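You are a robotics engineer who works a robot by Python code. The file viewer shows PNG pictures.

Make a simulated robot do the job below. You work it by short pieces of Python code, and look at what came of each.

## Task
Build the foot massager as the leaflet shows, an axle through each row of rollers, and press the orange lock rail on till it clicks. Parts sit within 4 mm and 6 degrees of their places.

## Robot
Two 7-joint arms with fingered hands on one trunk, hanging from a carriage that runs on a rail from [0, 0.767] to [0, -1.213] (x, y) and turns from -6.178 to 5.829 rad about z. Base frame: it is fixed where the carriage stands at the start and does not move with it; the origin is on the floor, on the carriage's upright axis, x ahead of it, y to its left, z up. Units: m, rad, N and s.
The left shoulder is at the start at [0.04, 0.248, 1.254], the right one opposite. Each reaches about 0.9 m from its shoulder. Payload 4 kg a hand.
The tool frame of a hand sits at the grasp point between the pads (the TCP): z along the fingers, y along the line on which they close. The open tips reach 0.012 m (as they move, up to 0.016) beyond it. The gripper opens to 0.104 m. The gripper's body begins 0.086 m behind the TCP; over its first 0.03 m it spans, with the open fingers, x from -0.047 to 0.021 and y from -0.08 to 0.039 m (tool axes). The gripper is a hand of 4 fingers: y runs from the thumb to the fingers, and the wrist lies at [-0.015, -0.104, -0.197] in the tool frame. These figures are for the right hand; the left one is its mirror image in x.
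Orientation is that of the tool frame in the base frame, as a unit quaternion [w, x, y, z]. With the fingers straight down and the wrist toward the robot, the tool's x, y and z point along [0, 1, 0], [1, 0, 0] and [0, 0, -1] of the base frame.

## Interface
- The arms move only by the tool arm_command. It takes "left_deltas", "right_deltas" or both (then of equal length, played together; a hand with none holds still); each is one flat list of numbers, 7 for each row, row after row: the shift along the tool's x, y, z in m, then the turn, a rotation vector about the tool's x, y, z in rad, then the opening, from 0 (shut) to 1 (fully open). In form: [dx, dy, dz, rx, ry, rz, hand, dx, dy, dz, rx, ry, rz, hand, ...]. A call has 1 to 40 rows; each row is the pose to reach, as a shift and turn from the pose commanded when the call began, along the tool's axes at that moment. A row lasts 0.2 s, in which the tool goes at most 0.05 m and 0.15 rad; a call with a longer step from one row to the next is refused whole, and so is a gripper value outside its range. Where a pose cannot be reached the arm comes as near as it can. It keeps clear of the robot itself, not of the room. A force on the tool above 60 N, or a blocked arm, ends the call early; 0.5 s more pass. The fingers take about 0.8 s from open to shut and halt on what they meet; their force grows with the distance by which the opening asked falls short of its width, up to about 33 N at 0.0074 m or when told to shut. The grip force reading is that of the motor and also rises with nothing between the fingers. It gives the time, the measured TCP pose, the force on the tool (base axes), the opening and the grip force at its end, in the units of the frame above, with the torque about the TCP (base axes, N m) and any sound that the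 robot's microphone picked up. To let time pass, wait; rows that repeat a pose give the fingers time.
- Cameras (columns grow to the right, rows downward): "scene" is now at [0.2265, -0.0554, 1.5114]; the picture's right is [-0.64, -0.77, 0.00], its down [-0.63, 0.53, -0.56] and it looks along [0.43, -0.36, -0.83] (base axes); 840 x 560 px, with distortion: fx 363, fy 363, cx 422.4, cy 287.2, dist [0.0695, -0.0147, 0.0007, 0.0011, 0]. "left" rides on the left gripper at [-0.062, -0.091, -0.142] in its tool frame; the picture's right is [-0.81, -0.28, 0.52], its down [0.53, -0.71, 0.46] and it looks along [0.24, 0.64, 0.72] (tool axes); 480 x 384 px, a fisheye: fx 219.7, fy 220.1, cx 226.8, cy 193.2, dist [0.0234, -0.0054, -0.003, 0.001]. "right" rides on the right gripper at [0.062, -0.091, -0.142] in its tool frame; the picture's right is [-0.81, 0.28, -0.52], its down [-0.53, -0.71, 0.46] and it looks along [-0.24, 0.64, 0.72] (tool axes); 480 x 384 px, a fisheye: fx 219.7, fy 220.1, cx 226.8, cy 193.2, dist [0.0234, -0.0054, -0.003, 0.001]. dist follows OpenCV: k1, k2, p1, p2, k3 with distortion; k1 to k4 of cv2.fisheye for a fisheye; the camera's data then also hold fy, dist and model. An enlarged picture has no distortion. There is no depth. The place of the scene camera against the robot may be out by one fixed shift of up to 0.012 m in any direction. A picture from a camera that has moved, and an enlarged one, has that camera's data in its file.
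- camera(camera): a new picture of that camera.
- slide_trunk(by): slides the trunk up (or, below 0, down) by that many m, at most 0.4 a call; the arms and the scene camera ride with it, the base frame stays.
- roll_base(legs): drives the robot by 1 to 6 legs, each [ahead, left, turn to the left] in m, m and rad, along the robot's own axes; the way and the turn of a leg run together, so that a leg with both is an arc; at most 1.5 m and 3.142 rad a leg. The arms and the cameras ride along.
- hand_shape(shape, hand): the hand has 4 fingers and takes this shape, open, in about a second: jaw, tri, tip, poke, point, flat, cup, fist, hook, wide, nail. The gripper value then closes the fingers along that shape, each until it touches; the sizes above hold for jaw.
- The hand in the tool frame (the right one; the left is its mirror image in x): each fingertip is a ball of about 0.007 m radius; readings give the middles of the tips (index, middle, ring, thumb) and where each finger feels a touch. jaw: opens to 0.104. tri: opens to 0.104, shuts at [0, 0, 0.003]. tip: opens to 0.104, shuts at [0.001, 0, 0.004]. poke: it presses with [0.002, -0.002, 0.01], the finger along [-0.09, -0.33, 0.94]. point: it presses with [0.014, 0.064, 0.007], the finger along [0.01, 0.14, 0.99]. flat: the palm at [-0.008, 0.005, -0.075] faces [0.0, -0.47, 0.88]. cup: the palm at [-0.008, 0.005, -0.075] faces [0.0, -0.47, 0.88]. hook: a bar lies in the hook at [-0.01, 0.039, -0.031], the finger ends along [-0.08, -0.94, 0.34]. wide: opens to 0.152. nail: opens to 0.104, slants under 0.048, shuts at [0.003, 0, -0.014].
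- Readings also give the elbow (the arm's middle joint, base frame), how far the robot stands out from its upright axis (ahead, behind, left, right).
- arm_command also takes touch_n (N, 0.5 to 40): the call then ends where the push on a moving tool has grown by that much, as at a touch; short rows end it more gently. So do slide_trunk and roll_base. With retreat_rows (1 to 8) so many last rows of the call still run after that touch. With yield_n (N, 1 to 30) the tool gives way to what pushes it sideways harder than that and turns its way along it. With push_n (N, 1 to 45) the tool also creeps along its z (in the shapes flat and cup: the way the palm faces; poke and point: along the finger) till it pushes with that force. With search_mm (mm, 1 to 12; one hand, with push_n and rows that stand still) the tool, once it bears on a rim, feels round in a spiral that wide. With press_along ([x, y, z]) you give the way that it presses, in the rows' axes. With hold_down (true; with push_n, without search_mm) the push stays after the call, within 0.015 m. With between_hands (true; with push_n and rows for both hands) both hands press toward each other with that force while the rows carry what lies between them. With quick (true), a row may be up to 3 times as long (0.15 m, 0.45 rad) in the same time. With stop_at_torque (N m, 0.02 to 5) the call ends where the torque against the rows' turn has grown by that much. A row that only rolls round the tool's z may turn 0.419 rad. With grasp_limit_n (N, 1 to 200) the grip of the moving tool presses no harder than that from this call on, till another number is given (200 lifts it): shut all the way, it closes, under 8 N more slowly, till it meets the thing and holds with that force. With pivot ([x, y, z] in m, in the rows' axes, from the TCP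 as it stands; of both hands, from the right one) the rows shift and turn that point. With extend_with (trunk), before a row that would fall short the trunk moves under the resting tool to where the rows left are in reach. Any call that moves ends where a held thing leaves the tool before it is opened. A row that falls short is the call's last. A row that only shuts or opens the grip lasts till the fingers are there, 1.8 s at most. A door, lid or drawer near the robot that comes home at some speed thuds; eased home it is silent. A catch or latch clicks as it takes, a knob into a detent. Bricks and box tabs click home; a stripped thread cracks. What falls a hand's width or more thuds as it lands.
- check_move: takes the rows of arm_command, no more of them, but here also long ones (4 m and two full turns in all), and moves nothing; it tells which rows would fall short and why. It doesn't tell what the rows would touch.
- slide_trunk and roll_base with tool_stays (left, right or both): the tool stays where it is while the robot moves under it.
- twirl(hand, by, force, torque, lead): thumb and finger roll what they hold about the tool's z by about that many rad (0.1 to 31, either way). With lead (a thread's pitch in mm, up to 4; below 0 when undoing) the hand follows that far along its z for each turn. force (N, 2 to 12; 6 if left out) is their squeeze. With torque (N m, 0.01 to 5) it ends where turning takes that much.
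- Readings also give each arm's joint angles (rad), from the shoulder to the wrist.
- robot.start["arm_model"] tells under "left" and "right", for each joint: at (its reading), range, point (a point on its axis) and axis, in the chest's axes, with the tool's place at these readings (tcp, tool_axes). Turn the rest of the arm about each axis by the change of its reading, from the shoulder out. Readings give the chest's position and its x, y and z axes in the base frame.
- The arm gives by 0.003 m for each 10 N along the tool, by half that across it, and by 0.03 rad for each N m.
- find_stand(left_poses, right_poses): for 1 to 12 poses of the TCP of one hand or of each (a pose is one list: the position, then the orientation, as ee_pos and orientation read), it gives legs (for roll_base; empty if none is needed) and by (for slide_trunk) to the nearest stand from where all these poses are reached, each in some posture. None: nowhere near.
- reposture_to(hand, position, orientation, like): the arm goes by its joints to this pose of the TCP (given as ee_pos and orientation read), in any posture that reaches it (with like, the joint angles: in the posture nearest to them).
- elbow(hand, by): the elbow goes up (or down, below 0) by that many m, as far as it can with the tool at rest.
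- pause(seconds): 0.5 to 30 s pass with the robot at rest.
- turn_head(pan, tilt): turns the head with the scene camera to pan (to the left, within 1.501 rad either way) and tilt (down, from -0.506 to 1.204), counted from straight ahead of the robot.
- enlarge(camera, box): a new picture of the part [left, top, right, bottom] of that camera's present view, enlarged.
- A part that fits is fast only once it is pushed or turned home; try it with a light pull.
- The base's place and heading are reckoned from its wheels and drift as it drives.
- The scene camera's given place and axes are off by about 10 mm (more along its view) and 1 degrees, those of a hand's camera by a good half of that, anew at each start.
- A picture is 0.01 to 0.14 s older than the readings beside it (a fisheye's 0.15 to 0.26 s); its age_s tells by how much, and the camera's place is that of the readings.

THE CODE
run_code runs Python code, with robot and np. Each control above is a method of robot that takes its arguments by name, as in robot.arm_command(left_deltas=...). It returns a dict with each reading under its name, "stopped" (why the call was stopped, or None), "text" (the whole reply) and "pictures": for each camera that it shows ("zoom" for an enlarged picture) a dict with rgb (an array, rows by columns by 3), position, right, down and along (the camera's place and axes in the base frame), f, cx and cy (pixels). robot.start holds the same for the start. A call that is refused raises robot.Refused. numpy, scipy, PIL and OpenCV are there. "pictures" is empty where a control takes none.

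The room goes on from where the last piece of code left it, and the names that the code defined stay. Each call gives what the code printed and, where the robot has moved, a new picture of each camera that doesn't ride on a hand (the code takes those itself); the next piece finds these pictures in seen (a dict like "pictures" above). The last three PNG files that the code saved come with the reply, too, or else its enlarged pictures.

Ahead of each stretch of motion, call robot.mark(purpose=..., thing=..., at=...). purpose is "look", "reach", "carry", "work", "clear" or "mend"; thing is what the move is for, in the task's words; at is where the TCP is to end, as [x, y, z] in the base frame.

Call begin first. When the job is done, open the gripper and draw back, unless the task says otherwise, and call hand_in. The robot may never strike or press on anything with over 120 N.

Request:
begin()

```text
The code runs in /workdir/runs/start0.
clock: 0.0
left_ee_pos: [0.4577, -0.0439, 1.0392]
left_orientation: [0.0, 0.707, 0.707, 0.0]
left_wrist_force: [0.2, 0.1, 0.9]
left_torque: [0.01, -0.01, 0.03]
left_width: 0.1037
left_finger_force: 0.0
left_shape: jaw
left_fingertips: [[-0.0059, 0.0576, 0.0029], [0.0101, 0.0594, 0.0047], [0.0272, 0.0605, -0.0005], [0.0004, -0.0583, 0.0022]]
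left_joint angles: [0.539, -0.122, -0.775, 1.995, -0.176, -1.998, 0.696]
left_elbow: [0.2223, 0.1895, 0.9931]
right_ee_pos: [0.3412, -0.4503, 0.9688]
right_orientation: [0.001, 0.707, 0.707, -0.001]
right_wrist_force: [-1.1, 0.2, 0.2]
right_torque: [-0.01, 0.01, -0.02]
right_width: 0.1036
right_finger_force: 0.1
right_shape: jaw
right_fingertips: [[0.0051, 0.0579, 0.0029], [-0.0113, 0.0588, 0.0041], [-0.0276, 0.0599, -0.0001], [-0.0004, -0.0587, 0.0018]]
right_joint angles: [0.19, 2.265, -0.923, 2.393, 0.311, -0.218, 1.665]
right_elbow: [0.0191, -0.5129, 1.4425]
trunk travel left (down, up): [-0.456, 0.307]
robot x, y, heading: [-0.0007, -0.0009, -0.002]
stands out: [0.534, 0.094, 0.311, 0.588]
chest position: [-0.0002, 0.0017, 1.254]
chest axes: [[1.0, 0.0, 0.0], [0.0, 1.0, 0.0], [0.0, 0.0, 1.0]]
head pan, tilt: [-0.695, 0.972]
at 0 s; pictures: scene
```

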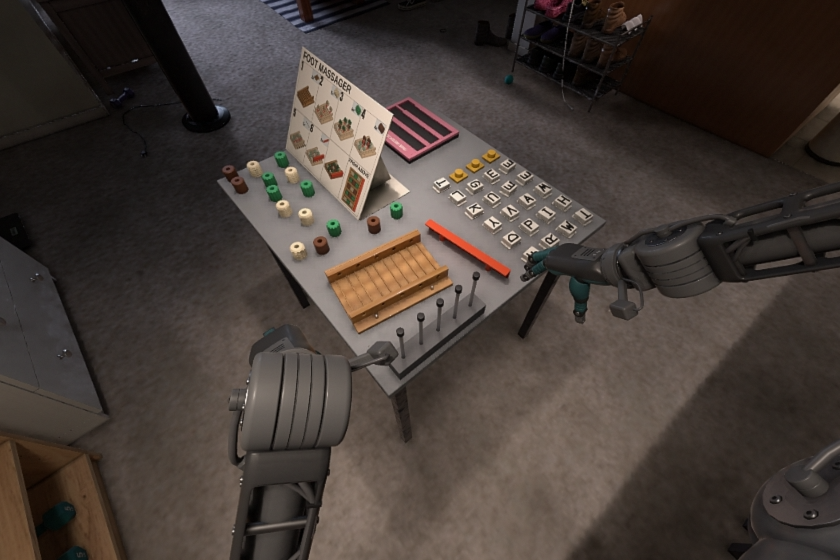

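```python
print(robot.start.keys())
s=robot.start['pictures']['scene']
print({k:v for k,v in s.items() if k!='rgb'})
print(robot.start['arm_model'])
r=robot.enlarge(camera='scene',box=[270,35,420,225])
print(r['text'])
r=robot.enlarge(camera='scene',box=[310,200,530,390])
r=robot.enlarge(camera='scene',box=[210,130,420,280])
```

```text
dict_keys(['stopped', 'text', 'clock', 'left_ee_pos', 'left_orientation', 'left_wrist_force', 'left_torque', 'left_width', 'left_finger_force', 'left_shape', 'left_fingertips', 'left_joint angles', 'left_elbow', 'right_ee_pos', 'right_orientation', 'right_wrist_force', 'right_torque', 'right_width', 'right_finger_force', 'right_shape', 'right_fingertips', 'right_joint angles', 'right_elbow', 'trunk travel left (down, up)', 'robot x, y, heading', 'stands out', 'chest position', 'chest axes', 'head pan, tilt', 'pictures', 'arm_model'])
{'position': array([ 0.2265, -0.0554,  1.5114]), 'right': array([-0.6401, -0.7683,  0.    ]), 'down': array([-0.6348,  0.5288, -0.5633]), 'along': array([ 0.4328, -0.3605, -0.8263]), 'f': 363.0, 'cx': 422.4, 'cy': 287.2, 'fy': 363.0, 'dist': array([ 0.0695, -0.0147,  0.0007,  0.0011,  0.    ]), 'model': 'radial', 'age_s': 0.036}
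{'left': {'at': [0.54, -0.12147, -0.77528, 1.99509, -0.17663, -1.99805, 0.69569], 'range': [[-1.15192, 2.96706], [-0.40143, 2.56563], [-2.56563, 2.56563], [0.03491, 2.51327], [-2.86234, 2.86234], [-2.00713, 2.00713], [-3.00197, 3.00197]], 'point': [[0.04, 0.1765, 0.0], [0.04, 0.2483, 0.0], [0.0897, 0.2365, -0.0829], [0.2231, 0.1876, -0.2627], [0.2793, 0.1098, -0.1965], [0.3531, -0.0296, -0.0169], [0.3862, -0.0296, -0.0608]], 'axis': [[0.0, -1.0, 0.0], [0.8577, 0.0, 0.5141], [-0.5104, 0.1211, 0.8514], [-0.6448, -0.709, -0.2856], [-0.3085, 0.5833, -0.7514], [-0.5118, -0.7676, -0.3857], [-0.6018, 0.0, 0.7986]], 'slides': [False, False, False, False, False, False, False], 'tcp': [0.4575, -0.0446, -0.2141], 'tool_axes': [[0.0, 1.0, 0.0], [1.0, 0.0, 0.0], [0.0, 0.0, -1.0]]}, 'right': {'at': [0.19094, 2.26579, -0.92293, 2.39285, 0.31084, -0.21729, 1.66435], 'range': [[-1.15192, 2.96706], [-0.40143, 2.56563], [-2.56563, 2.56563], [0.03491, 2.51327], [-2.86234, 2.86234], [-2.00713, 2.00713], [-3.00197, 3.00197]], 'point': [[0.04, -0.1765, 0.0], [0.04, -0.2483, 0.0], [0.0282, -0.323, 0.0612], [0.0224, -0.5132, 0.189], [0.1001, -0.5166, 0.1022], [0.2367, -0.4652, -0.0871], [0.2698, -0.4652, -0.1311]], 'axis': [[0.0, -1.0, 0.0], [-0.9818, 0.0, -0.1897], [-0.1215, -0.7681, 0.6287], [0.6949, 0.3865, 0.6064], [0.5715, 0.215, -0.7919], [0.7951, 0.0937, 0.5992], [0.6018, 0.0003, -0.7986]], 'slides': [False, False, False, False, False, False, False], 'tcp': [0.3411, -0.4501, -0.2844], 'tool_axes': [[-0.0004, 1.0, 0.0001], [1.0, 0.0004, 0.0], [0.0, 0.0001, -1.0]]}}
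3.07 times; it has an f, cx and cy of its own
at 0 s; pictures: 002_zoom.png, 003_zoom.png, 004_zoom.png
```

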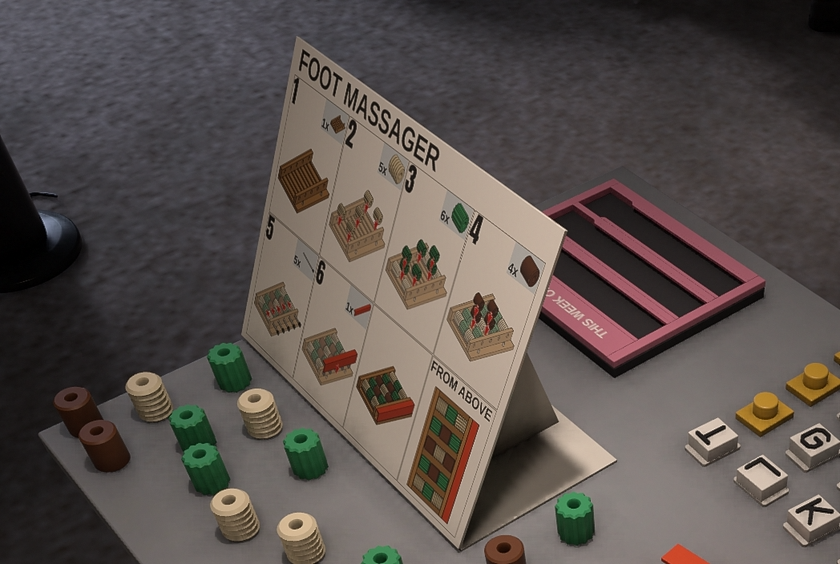

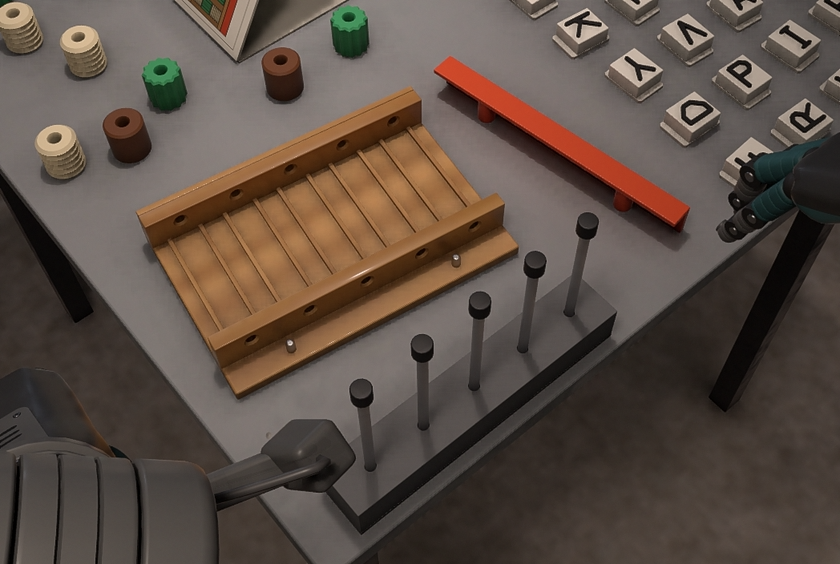

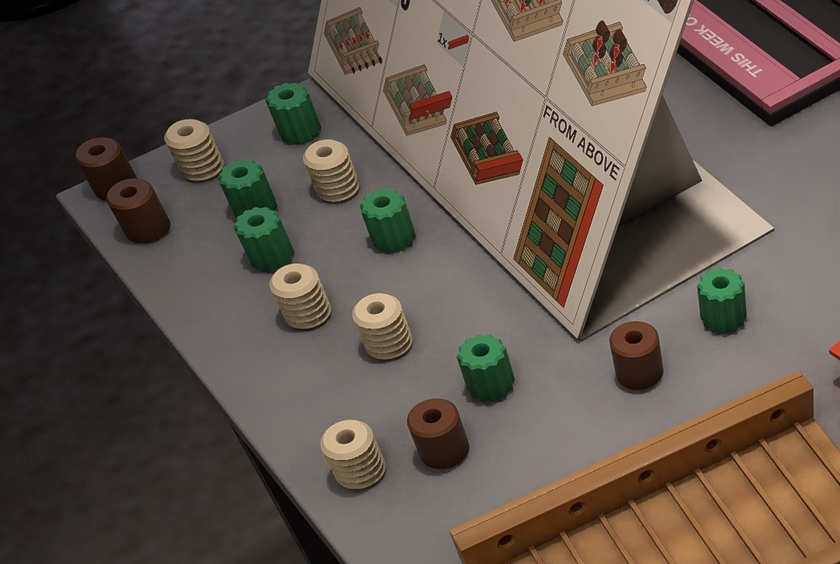

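```python
r=robot.enlarge(camera='scene',box=[325,150,385,220])
print(r['text'])
r=robot.enlarge(camera='scene',box=[285,55,345,130])
r=robot.enlarge(camera='scene',box=[325,90,395,165])
```

```text
8.16 times; it has an f, cx and cy of its own
at 0 s; pictures: 005_zoom.png, 006_zoom.png, 007_zoom.png
```

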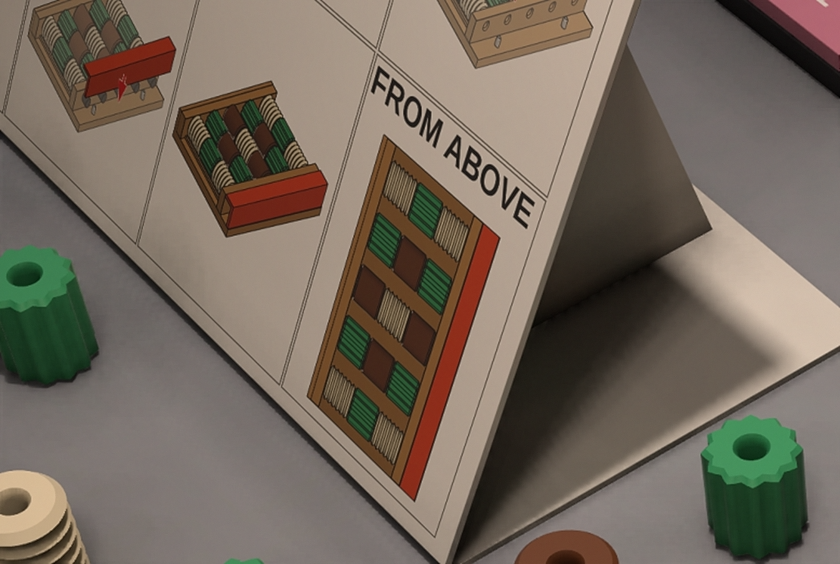

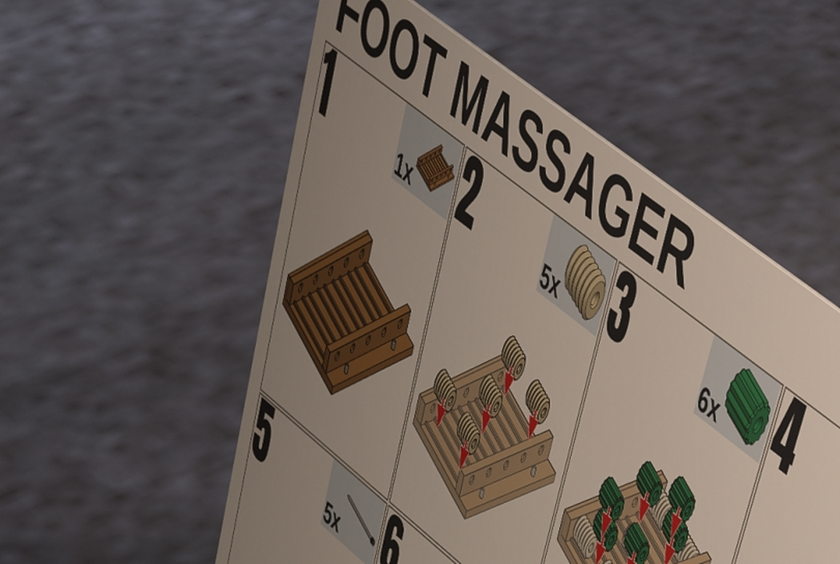

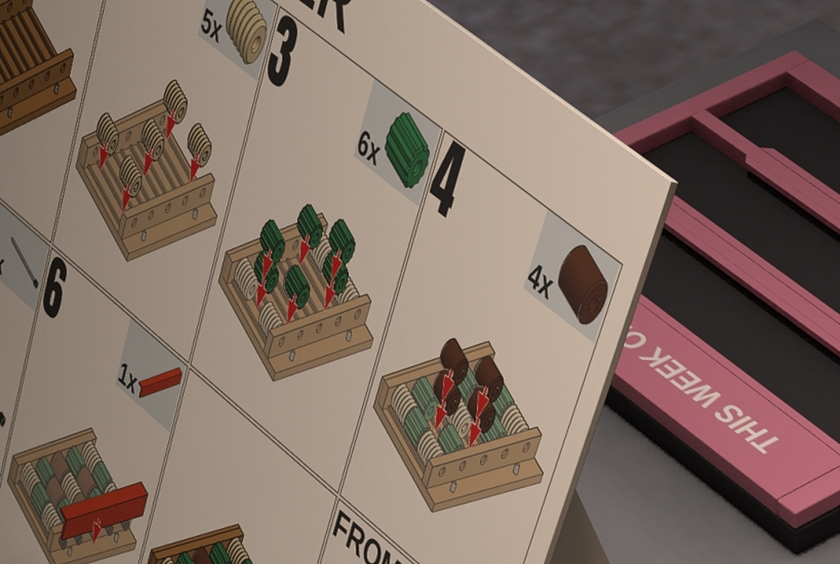

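```python
r=robot.enlarge(camera='scene',box=[283,110,353,185])
r=robot.enlarge(camera='scene',box=[320,225,460,335])
r=robot.enlarge(camera='scene',box=[415,205,520,290])
```

```text
at 0 s; pictures: 008_zoom.png, 009_zoom.png, 010_zoom.png
```

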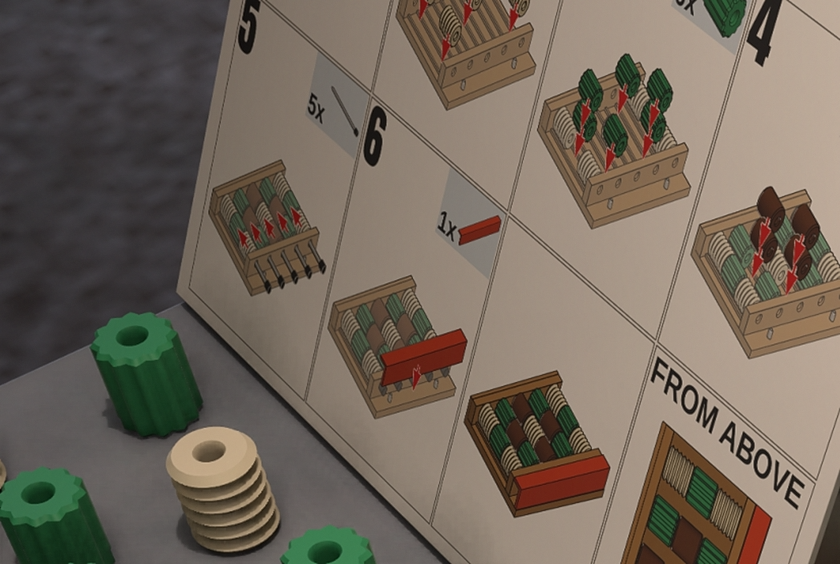

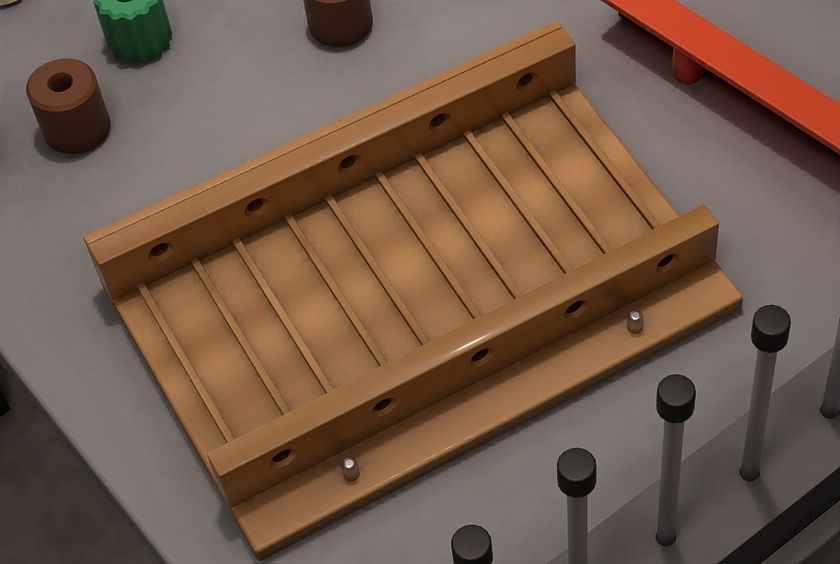

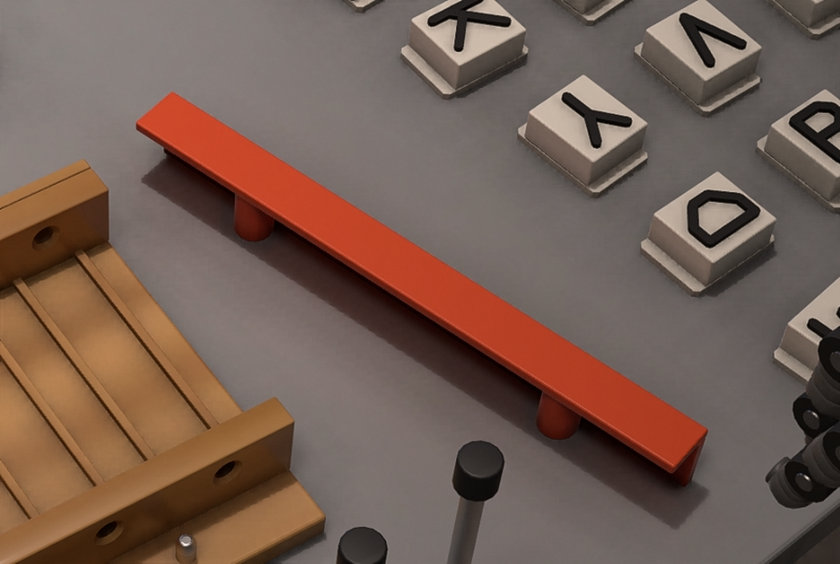

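```python
from PIL import Image
import cv2
L0=robot.camera(camera='left')['pictures']['left']
R0=robot.camera(camera='right')['pictures']['right']
S0=robot.camera(camera='scene')['pictures']['scene']
for n,p in (('L0',L0),('R0',R0)):
    print({k:v for k,v in p.items() if k!='rgb'})
    Image.fromarray(p['rgb']).resize((960,768),Image.LANCZOS).save(n+'.png')
```

```text
{'position': array([ 0.3671, -0.1071,  1.1822]), 'right': array([-0.2761, -0.8106, -0.5165]), 'down': array([-0.7126,  0.5332, -0.456 ]), 'along': array([ 0.6451,  0.2422, -0.7248]), 'f': 219.7, 'cx': 226.8, 'cy': 193.2, 'fy': 220.1, 'dist': array([ 0.0234, -0.0054, -0.003 ,  0.001 ]), 'model': 'fisheye', 'age_s': 0.246}
{'position': array([ 0.2509, -0.3883,  1.1111]), 'right': array([ 0.2748, -0.8103,  0.5176]), 'down': array([-0.7142, -0.5325, -0.4545]), 'along': array([ 0.6439, -0.2447, -0.725 ]), 'f': 219.7, 'cx': 226.8, 'cy': 193.2, 'fy': 220.1, 'dist': array([ 0.0234, -0.0054, -0.003 ,  0.001 ]), 'model': 'fisheye', 'age_s': 0.22}
at 0 s; pictures: L0.png, R0.png
```

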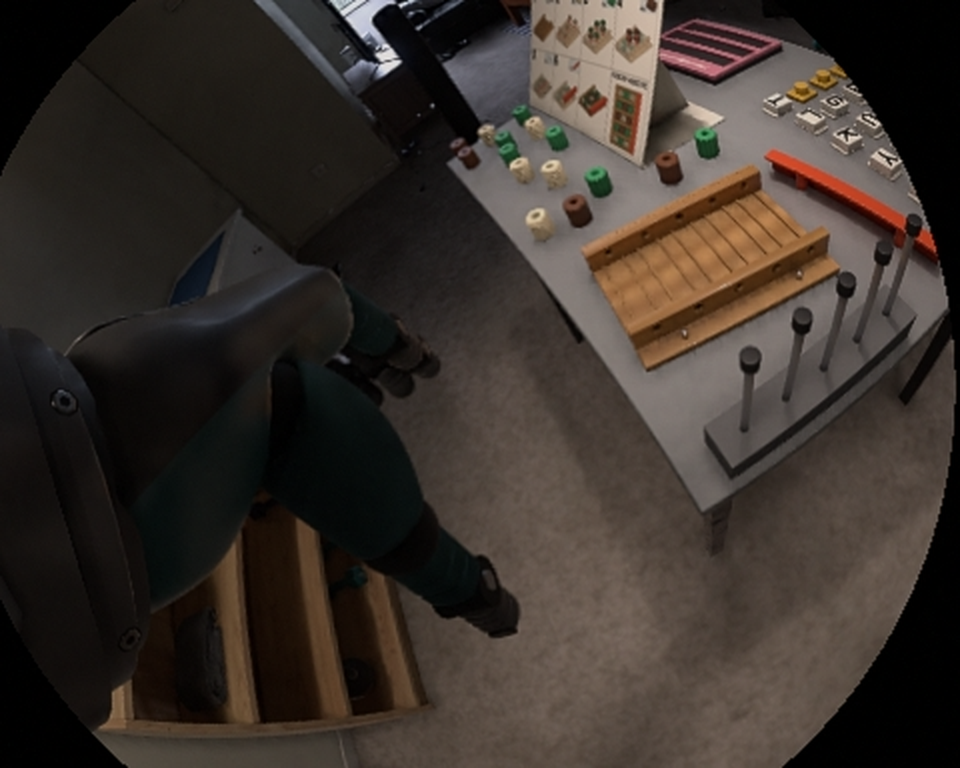

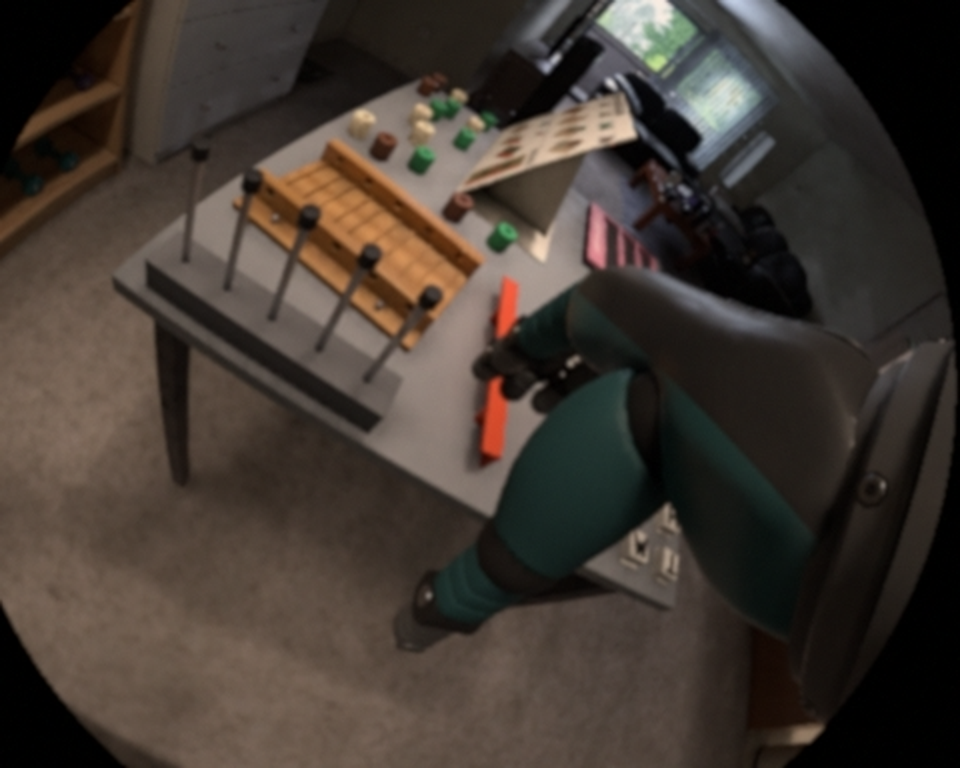

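```python
def ray(p,u,v):
    model=p.get('model'); 
    fy=p.get('fy',p['f'])
    K=np.array([[p['f'],0,p['cx']],[0,fy,p['cy']],[0,0,1.]])
    d=p.get('dist')
    pt=np.array([[[u,v]]],float)
    if d is None or model is None:
        x,y=(u-p['cx'])/p['f'],(v-p['cy'])/fy
    elif model=='fisheye':
        x,y=cv2.fisheye.undistortPoints(pt,K,np.array(d,float))[0,0]
    else:
        x,y=cv2.undistortPoints(pt,K,np.array(d,float))[0,0]
    r=x*np.array(p['right'])+y*np.array(p['down'])+np.array(p['along'])
    return np.array(p['position'],float),r/np.linalg.norm(r)
def proj(p,X):
    X=np.atleast_2d(np.array(X,float))-np.array(p['position'])
    c=np.stack([X@p['right'],X@p['down'],X@p['along']],1)
    fy=p.get('fy',p['f'])
    K=np.array([[p['f'],0,p['cx']],[0,fy,p['cy']],[0,0,1.]])
    d=p.get('dist');model=p.get('model')
    if d is None or model is None:
        return np.stack([c[:,0]/c[:,2]*p['f']+p['cx'],c[:,1]/c[:,2]*fy+p['cy']],1)
    if model=='fisheye':
        return cv2.fisheye.projectPoints(c[None],np.zeros(3),np.zeros(3),K,np.array(d,float))[0][0]
    return cv2.projectPoints(c,np.zeros(3),np.zeros(3),K,np.array(d,float))[0][:,0]
def onz(p,u,v,z):
    o,r=ray(p,u,v); return o+r*(z-o[2])/r[2]
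def tri(obs):
    A=np.zeros((3,3));b=np.zeros(3);rs=[]
    for p,u,v in obs:
        o,r=ray(p,u,v);M=np.eye(3)-np.outer(r,r);A+=M;b+=M@o;rs.append((o,M))
    X=np.linalg.solve(A,b)
    return X,[round(float(np.linalg.norm(M@(X-o)))*1000,1) for o,M in rs]
def zoom(cam,box,name=None):
    p=robot.enlarge(camera=cam,box=[int(b) for b in box])['pictures']['zoom']
    if name: Image.fromarray(p['rgb']).save(name+'.png')
    return p
ZL=zoom('left',[280,70,480,250],'ZL')
ZR=zoom('right',[60,50,270,230],'ZR')
ZS=zoom('scene',[310,200,530,390],'ZS')
for p in (ZL,ZR,ZS): print({k:(v if k!='rgb' else v.shape) for k,v in p.items()})
```

```text
{'position': array([ 0.3671, -0.1071,  1.1822]), 'right': array([-0.2761, -0.8106, -0.5165]), 'down': array([-0.7126,  0.5332, -0.456 ]), 'along': array([ 0.6451,  0.2422, -0.7248]), 'f': 111.9, 'cx': 239.8, 'cy': 239.8, 'age_s': 0.246, 'rgb': (480, 480, 3)}
{'position': array([ 0.2509, -0.3883,  1.1111]), 'right': array([ 0.2748, -0.8103,  0.5176]), 'down': array([-0.7142, -0.5325, -0.4545]), 'along': array([ 0.6439, -0.2447, -0.725 ]), 'f': 349.4, 'cx': 399.2, 'cy': 374.6, 'age_s': 0.22, 'rgb': (480, 480, 3)}
{'position': array([ 0.2265, -0.0554,  1.5114]), 'right': array([-0.6401, -0.7683,  0.    ]), 'down': array([-0.6348,  0.5288, -0.5633]), 'along': array([ 0.4328, -0.3605, -0.8263]), 'f': 1083.2, 'cx': 427.3, 'cy': 259.1, 'age_s': 0.036, 'rgb': (564, 840, 3)}
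at 0 s; pictures: ZL.png, ZR.png, ZS.png
```

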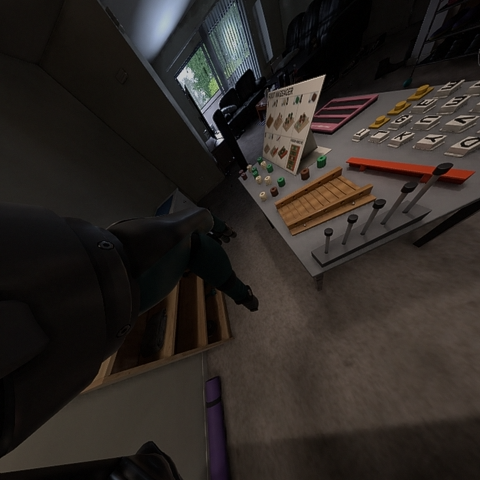

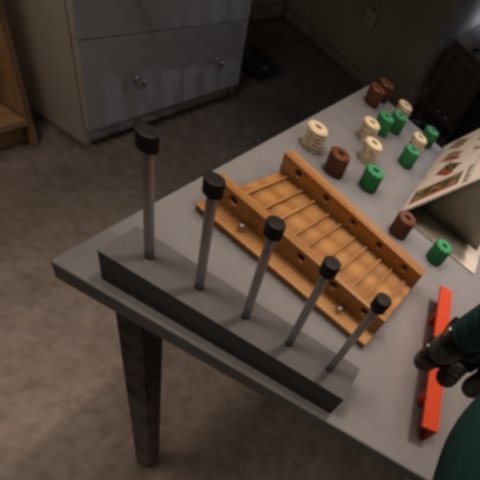

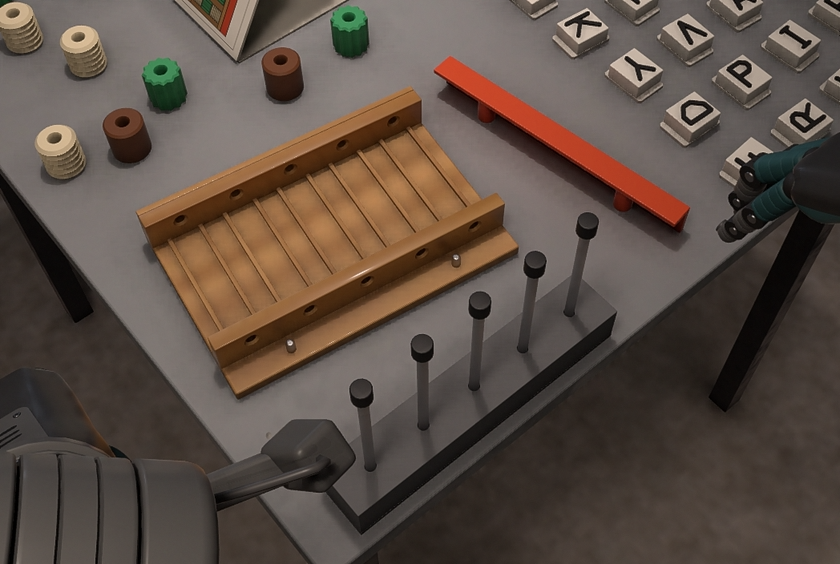

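```python
ZL=zoom('left',[285,80,425,190],'ZL')
ZR=zoom('right',[110,60,250,180],'ZR')
for p in (ZL,ZR): print({k:(v if k!='rgb' else v.shape) for k,v in p.items()})
# rough triangulation from whole pictures
pts={'ax1':((361,388),(751,355),(199,146)),'ax3':((480,301),(847,279),(309,212)),'ax5':((587,221),(914,219),(431,294)),
'pin1':((290,344),(685,334),(275,215)),'pin2':((456,258),(800,273),(380,305)),
'cream1':((57,137),(537,216),(364,117)),'brown':((282,58),(667,159),(460,201)),'green':((349,16),(707,134),(505,229)),
'fc':((238,397),(645,370),(234,205)),'fc2':((518,253),(840,271),(410,350))}
for k,(a,b,c) in pts.items():
    print(k,*tri([(ZS,*a),(L0,(b[0]-.5)/2,(b[1]-.5)/2),(R0,(c[0]-.5)/2,(c[1]-.5)/2)]))
```

```text
{'position': array([ 0.3671, -0.1071,  1.1822]), 'right': array([-0.2761, -0.8106, -0.5165]), 'down': array([-0.7126,  0.5332, -0.456 ]), 'along': array([ 0.6451,  0.2422, -0.7248]), 'f': 417.7, 'cx': -113.3, 'cy': 412.1, 'age_s': 0.246, 'rgb': (480, 480, 3)}
{'position': array([ 0.2509, -0.3883,  1.1111]), 'right': array([ 0.2748, -0.8103,  0.5176]), 'down': array([-0.7142, -0.5325, -0.4545]), 'along': array([ 0.6439, -0.2447, -0.725 ]), 'f': 604.3, 'cx': 407.3, 'cy': 489.9, 'age_s': 0.22, 'rgb': (480, 480, 3)}
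ax1 [ 0.48368991 -0.21588558  0.92014195] [6.6, 1.9, 5.3]
ax3 [ 0.4858288  -0.31499826  0.918851  ] [4.9, 0.9, 4.1]
ax5 [ 0.48858317 -0.41655482  0.91593023] [4.1, 1.7, 3.6]
pin1 [ 0.61201196 -0.23574261  0.78054928] [6.4, 4.9, 1.5]
pin2 [ 0.59482998 -0.39246876  0.77212544] [5.2, 2.4, 3.0]
cream1 [ 0.89966866 -0.19616199  0.79783681] [6.6, 4.9, 1.9]
brown [ 0.8570238  -0.40299788  0.79141753] [6.6, 2.5, 4.1]
green [ 0.85569254 -0.48245242  0.7970192 ] [5.2, 3.8, 2.7]
fc [ 0.61116554 -0.18134724  0.7614326 ] [6.9, 5.5, 2.1]
fc2 [ 0.57403893 -0.44513213  0.75760697] [3.0, 3.2, 0.5]
at 0 s; pictures: ZL.png, ZR.png
```

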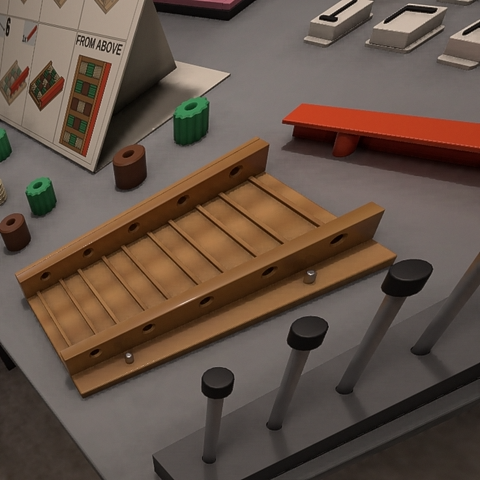

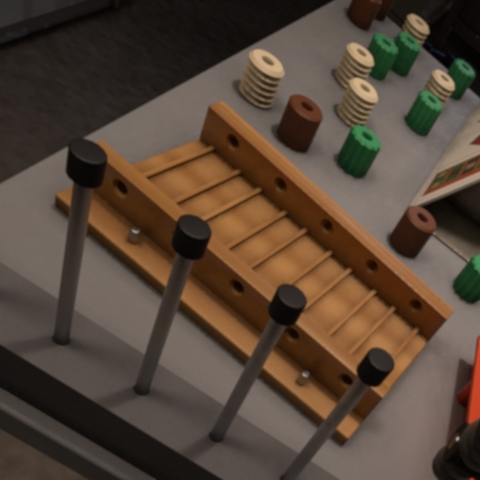

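```python
ZT=zoom('scene',[210,130,420,280])
tops={'b_far1':(100,151),'b_far2':(131,192),'c1':(186,132),'g1':(287,94),'g2':(241,172),'g3':(257,220),'c2':(325,153),'g4':(383,203),'c3':(294,278),'c4':(376,308),'g5':(482,349),'b3':(433,415),'c5':(346,437),'b4':(634,337),'g6':(721,281)}
for k,(u,v) in tops.items(): print(k,onz(ZT,u,v,0.795).round(3))
print('leaflet',onz(ZT,580,340,.755).round(3),onz(ZT,309,74,.755).round(3),onz(ZT,774,230,.755).round(3))
print('table',onz(ZT,57,193,.755).round(3), onz(S0,392,393,.755).round(3),onz(S0,606,219,.755).round(3))
print('leaflet top',tri([(S0,392,113),(R0,636/2,138/2)]),tri([(S0,303,47),(R0,624/2,93/2)]))
for n,(u,v,z) in {'fl':(137,213,.80),'fr':(412,88,.80),'nl':(209,340,.8),'nr':(498,194,.8),'r1':(434,72,.795),'r2':(450,57,.795),'r3':(690,210,.795),'r4':(675,227,.795),'h1':(362,513,.785),'h2':(616,313,.785),'h3':(587,278,.785)}.items(): print(n,onz(ZS,u,v,z).round(3))
```

```text
b_far1 [ 1.3   -0.197  0.795]
b_far2 [ 1.237 -0.195  0.795]
c1 [ 1.278 -0.261  0.795]
g1 [ 1.271 -0.347  0.795]
g2 [ 1.204 -0.273  0.795]
g3 [ 1.145 -0.256  0.795]
c2 [ 1.183 -0.335  0.795]
g4 [ 1.1   -0.34   0.795]
c3 [ 1.069 -0.248  0.795]
c4 [ 1.002 -0.279  0.795]
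g5 [ 0.917 -0.316  0.795]
b3 [ 0.885 -0.257  0.795]
c5 [ 0.906 -0.201  0.795]
b4 [ 0.857 -0.406  0.795]
g6 [ 0.863 -0.489  0.795]
leaflet [ 0.916 -0.393  0.755] [ 1.343 -0.392  0.755] [ 0.918 -0.582  0.755]
table [ 1.332 -0.156  0.755] [ 0.458 -0.165  0.755] [ 0.47  -0.934  0.755]
leaflet top (array([ 0.91649253, -0.53801171,  1.02179137]), [2.9, 2.9]) (array([ 1.32153821, -0.53615996,  1.02837141]), [5.7, 5.7])
fl [ 0.786 -0.212  0.8  ]
fr [ 0.75  -0.473  0.8  ]
nl [ 0.648 -0.192  0.8  ]
nr [ 0.612 -0.453  0.8  ]
r1 [ 0.756 -0.504  0.795]
r2 [ 0.761 -0.527  0.795]
r3 [ 0.501 -0.566  0.795]
r4 [ 0.497 -0.544  0.795]
h1 [ 0.471 -0.2    0.785]
h2 [ 0.473 -0.453  0.785]
h3 [ 0.511 -0.459  0.785]
at 0 s; pictures: 019_zoom.png
```

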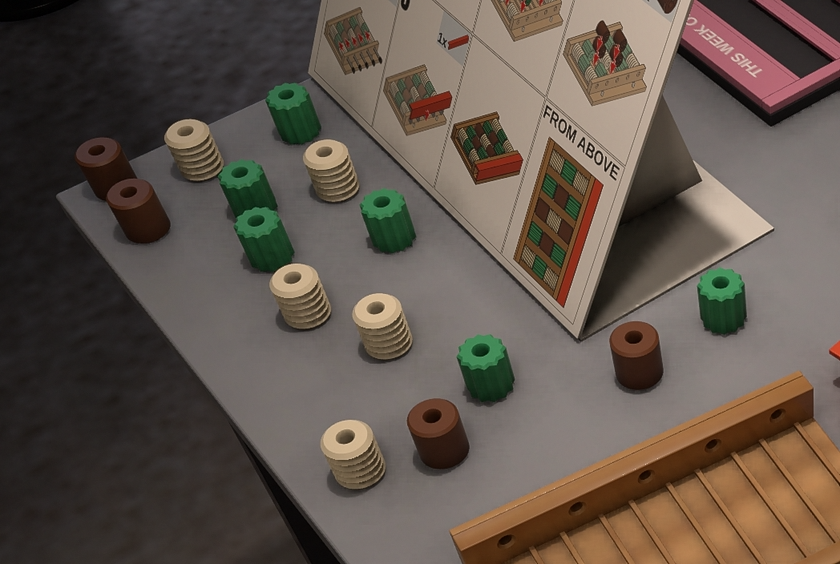

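```python
from scipy.spatial.transform import Rotation as Rot
def q_of(R):
    q=Rot.from_matrix(R).as_quat(); return [float(q[3]),float(q[0]),float(q[1]),float(q[2])]
def R_of(q): return Rot.from_quat([q[1],q[2],q[3],q[0]]).as_matrix()
print(tri([(ZT,100,151),(L0,456/2,143/2),(R0,439/2,76/2)]))
print(tri([(ZT,131,192),(L0,466/2,151/2),(R0,428/2,80/2)]))
print(tri([(ZT,287,94),(L0,520/2,108/2),(R0,490/2,114/2)]))
Rd=R_of([0,.7071,.7071,0])
for x in (0.9,1.0,1.1,1.2,1.3):
  for name,R in (('down',Rd),('fwd',Rot.from_euler('y',-60,degrees=True).as_matrix()@Rd),('fwd90',Rot.from_euler('y',-90,degrees=True).as_matrix()@Rd)):
    try:
        r=robot.find_stand(left_poses=[[x,-0.2,0.78]+q_of(R)])
        print(x,name,r['text'])
    except Exception as e: print(x,name,e)
```

```text
(array([ 1.28718632, -0.18989192,  0.80297965]), [5.8, 7.5, 2.5])
(array([ 1.22266799, -0.18882659,  0.80226832]), [5.5, 4.6, 1.3])
(array([ 1.25669456, -0.34055934,  0.80369087]), [3.0, 5.6, 3.4])
0.9 down legs: [[0.0, -0.0754, 0.0], [0.0, 0.0, -1.571]]
by: -0.2
0.9 fwd legs: [[0.0, 0.0, -1.047]]
by: -0.3
0.9 fwd90 legs: [[0.0, -0.0754, 0.0], [0.0, 0.0, -1.047]]
by: -0.4
1.0 down legs: None
by: None
1.0 fwd legs: [[-0.0001, -0.2254, 0.0], [0.0, 0.0, -1.047]]
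by: -0.4
1.0 fwd90 legs: [[0.0, -0.0754, 0.0], [0.0, 0.0, -1.571]]
by: -0.4
1.1 down legs: None
by: None
1.1 fwd legs: [[0.0, -0.0754, 0.0], [0.0, 0.0, -1.571]]
by: -0.4
1.1 fwd90 legs: None
by: None
1.2 down legs: None
by: None
1.2 fwd legs: None
by: None
1.2 fwd90 legs: None
by: None
1.3 down legs: None
by: None
1.3 fwd legs: None
by: None
1.3 fwd90 legs: None
by: None
at 0 s; pictures: scene
```

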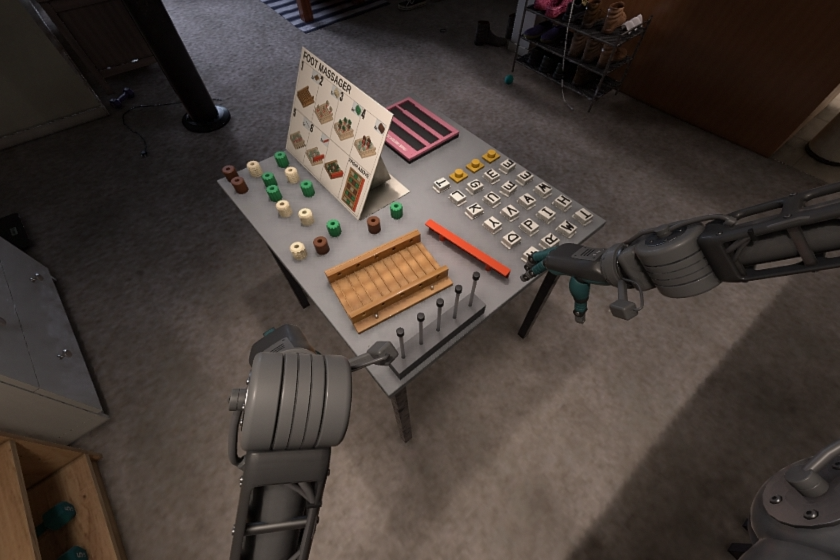

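```python
AM=robot.start['arm_model']
def fk(side,q,full=False):
    m=AM[side];R=np.eye(3);t=np.zeros(3);P=[];A=[]
    for i in range(7):
        a=np.array(m['axis'][i],float);a/=np.linalg.norm(a);p=np.array(m['point'][i],float)
        P.append(R@p+t);A.append(R@a)
        Ri=Rot.from_rotvec(a*(q[i]-m['at'][i])).as_matrix()
        t=R@(p-Ri@p)+t;R=R@Ri
    tcp=R@np.array(m['tcp'])+t;Rt=R@np.array(m['tool_axes']).T
    return (tcp,Rt,np.array(P),np.array(A)) if full else (tcp,Rt)
from scipy.optimize import minimize
for side in ('left','right'):
    best=None
    for k in range(10):
        rg=np.array(AM[side]['range']);q0=np.random.uniform(rg[:,0],rg[:,1])
        r=minimize(lambda q:-np.linalg.norm(fk(side,q)[0][:2]),q0,bounds=rg)
        if best is None or r.fun<best.fun:best=r
    t,R,P,A=fk(side,best.x,True);print(side,best.fun,best.x.round(2),t.round(3));print(P.round(3))
print(proj(S0,[[0.3412+0.0579,-0.4503+.005,0.9688-.003],[0.3412-0.0587,-0.4503,0.967]]))
for x in (1.1,1.12,1.14,1.16,1.2):
    R=Rot.from_euler('y',-58,degrees=True).as_matrix()@Rd
    print(x,robot.find_stand(left_poses=[[x,-0.2,0.79]+q_of(R)])['text'].replace('\n',' '),'|',robot.find_stand(right_poses=[[x,-0.2,0.79]+q_of(R)])['text'].replace('\n',' '))
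```

```text
left -1.1538945177128423 [ 2.03  1.49 -2.41  0.18  0.54 -0.24  3.  ] [ 0.184  1.139 -0.   ]
[[ 0.04   0.176  0.   ]
 [ 0.04   0.248  0.   ]
 [ 0.047  0.345  0.003]
 [ 0.092  0.57   0.   ]
 [ 0.091  0.686  0.008]
 [ 0.148  0.918 -0.   ]
 [ 0.148  0.973 -0.004]]
right -1.1539139535730951 [ 1.26  1.34  1.04  0.18 -2.12  0.2   0.05] [ 0.184 -1.139 -0.   ]
[[ 0.04  -0.176  0.   ]
 [ 0.04  -0.248  0.   ]
 [ 0.061 -0.343 -0.007]
 [ 0.092 -0.57   0.   ]
 [ 0.124 -0.681 -0.015]
 [ 0.148 -0.918  0.   ]
 [ 0.164 -0.971  0.006]]
[[526.10577194 282.6097254 ]
 [582.29082283 324.45551028]]
1.1 legs: [[0.0, -0.0754, 0.0], [0.0, 0.0, -1.571]] by: -0.4 | legs: [[-0.0001, -0.15, 0.0], [0.0, 0.0, 1.047]] by: -0.4
1.12 legs: None by: None | legs: None by: None
1.14 legs: None by: None | legs: None by: None
1.16 legs: None by: None | legs: None by: None
1.2 legs: None by: None | legs: None by: None
at 0 s; pictures: scene
```

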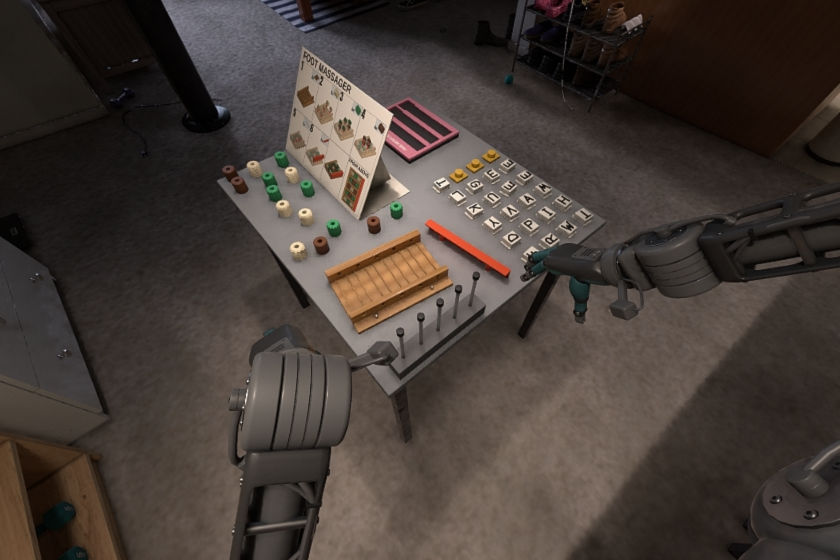

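```python
ZF=zoom('scene',[320,228,460,335],'ZF')
ZA=zoom('scene',[375,262,500,385],'ZA')
ZRl=zoom('scene',[415,210,520,285],'ZRl')
```

```text
at 0 s; pictures: ZF.png, ZA.png, ZRl.png
```

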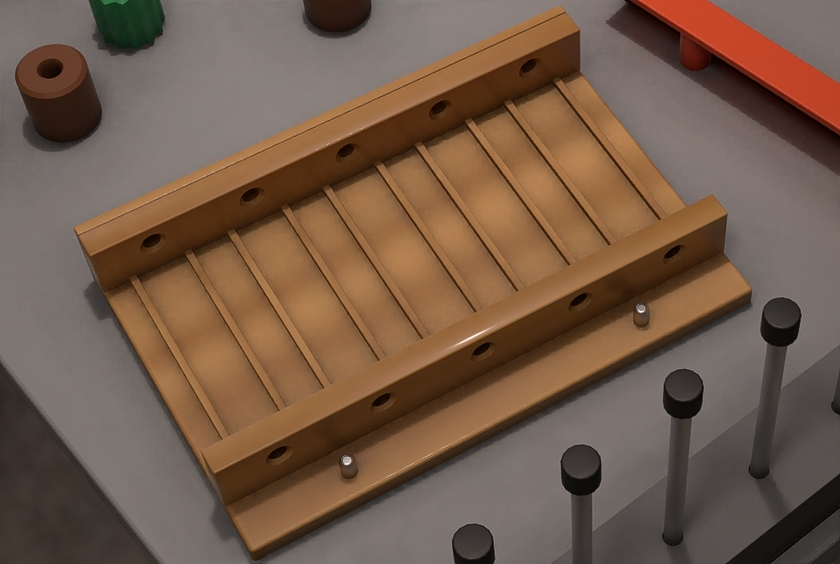

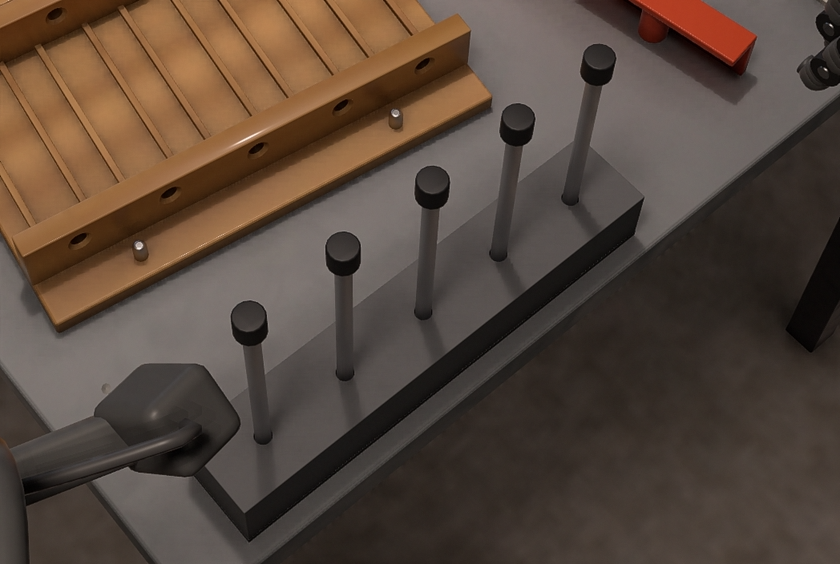

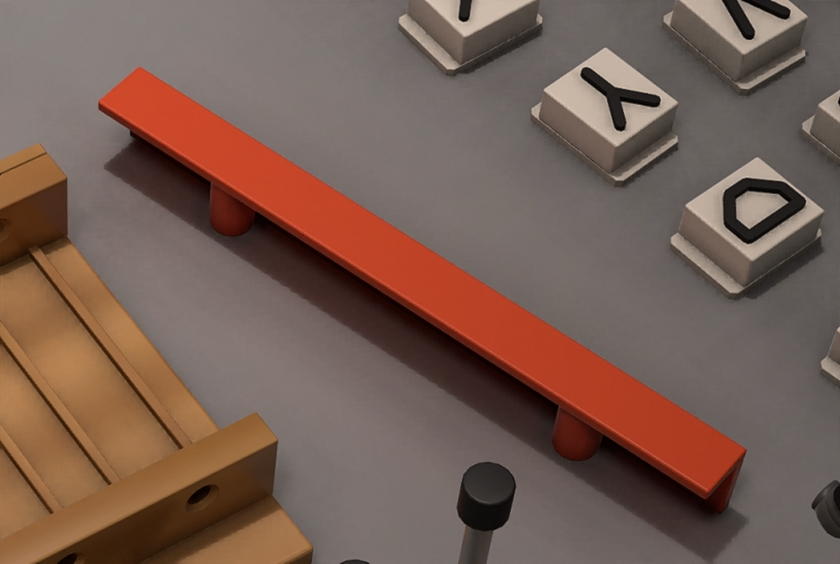

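```python
def big(p,name,s=2):
    im=Image.fromarray(p['rgb']);im.resize((im.width*s,im.height*s),Image.LANCZOS).save(name+'.png')
ZR2=zoom('right',[215,175,275,240]);big(ZR2,'a')
ZL2=zoom('left',[378,65,430,115]);big(ZL2,'b')
ZL3=zoom('left',[286,115,362,190]);big(ZL3,'c')
```

```text
at 0 s; pictures: a.png, b.png, c.png
```

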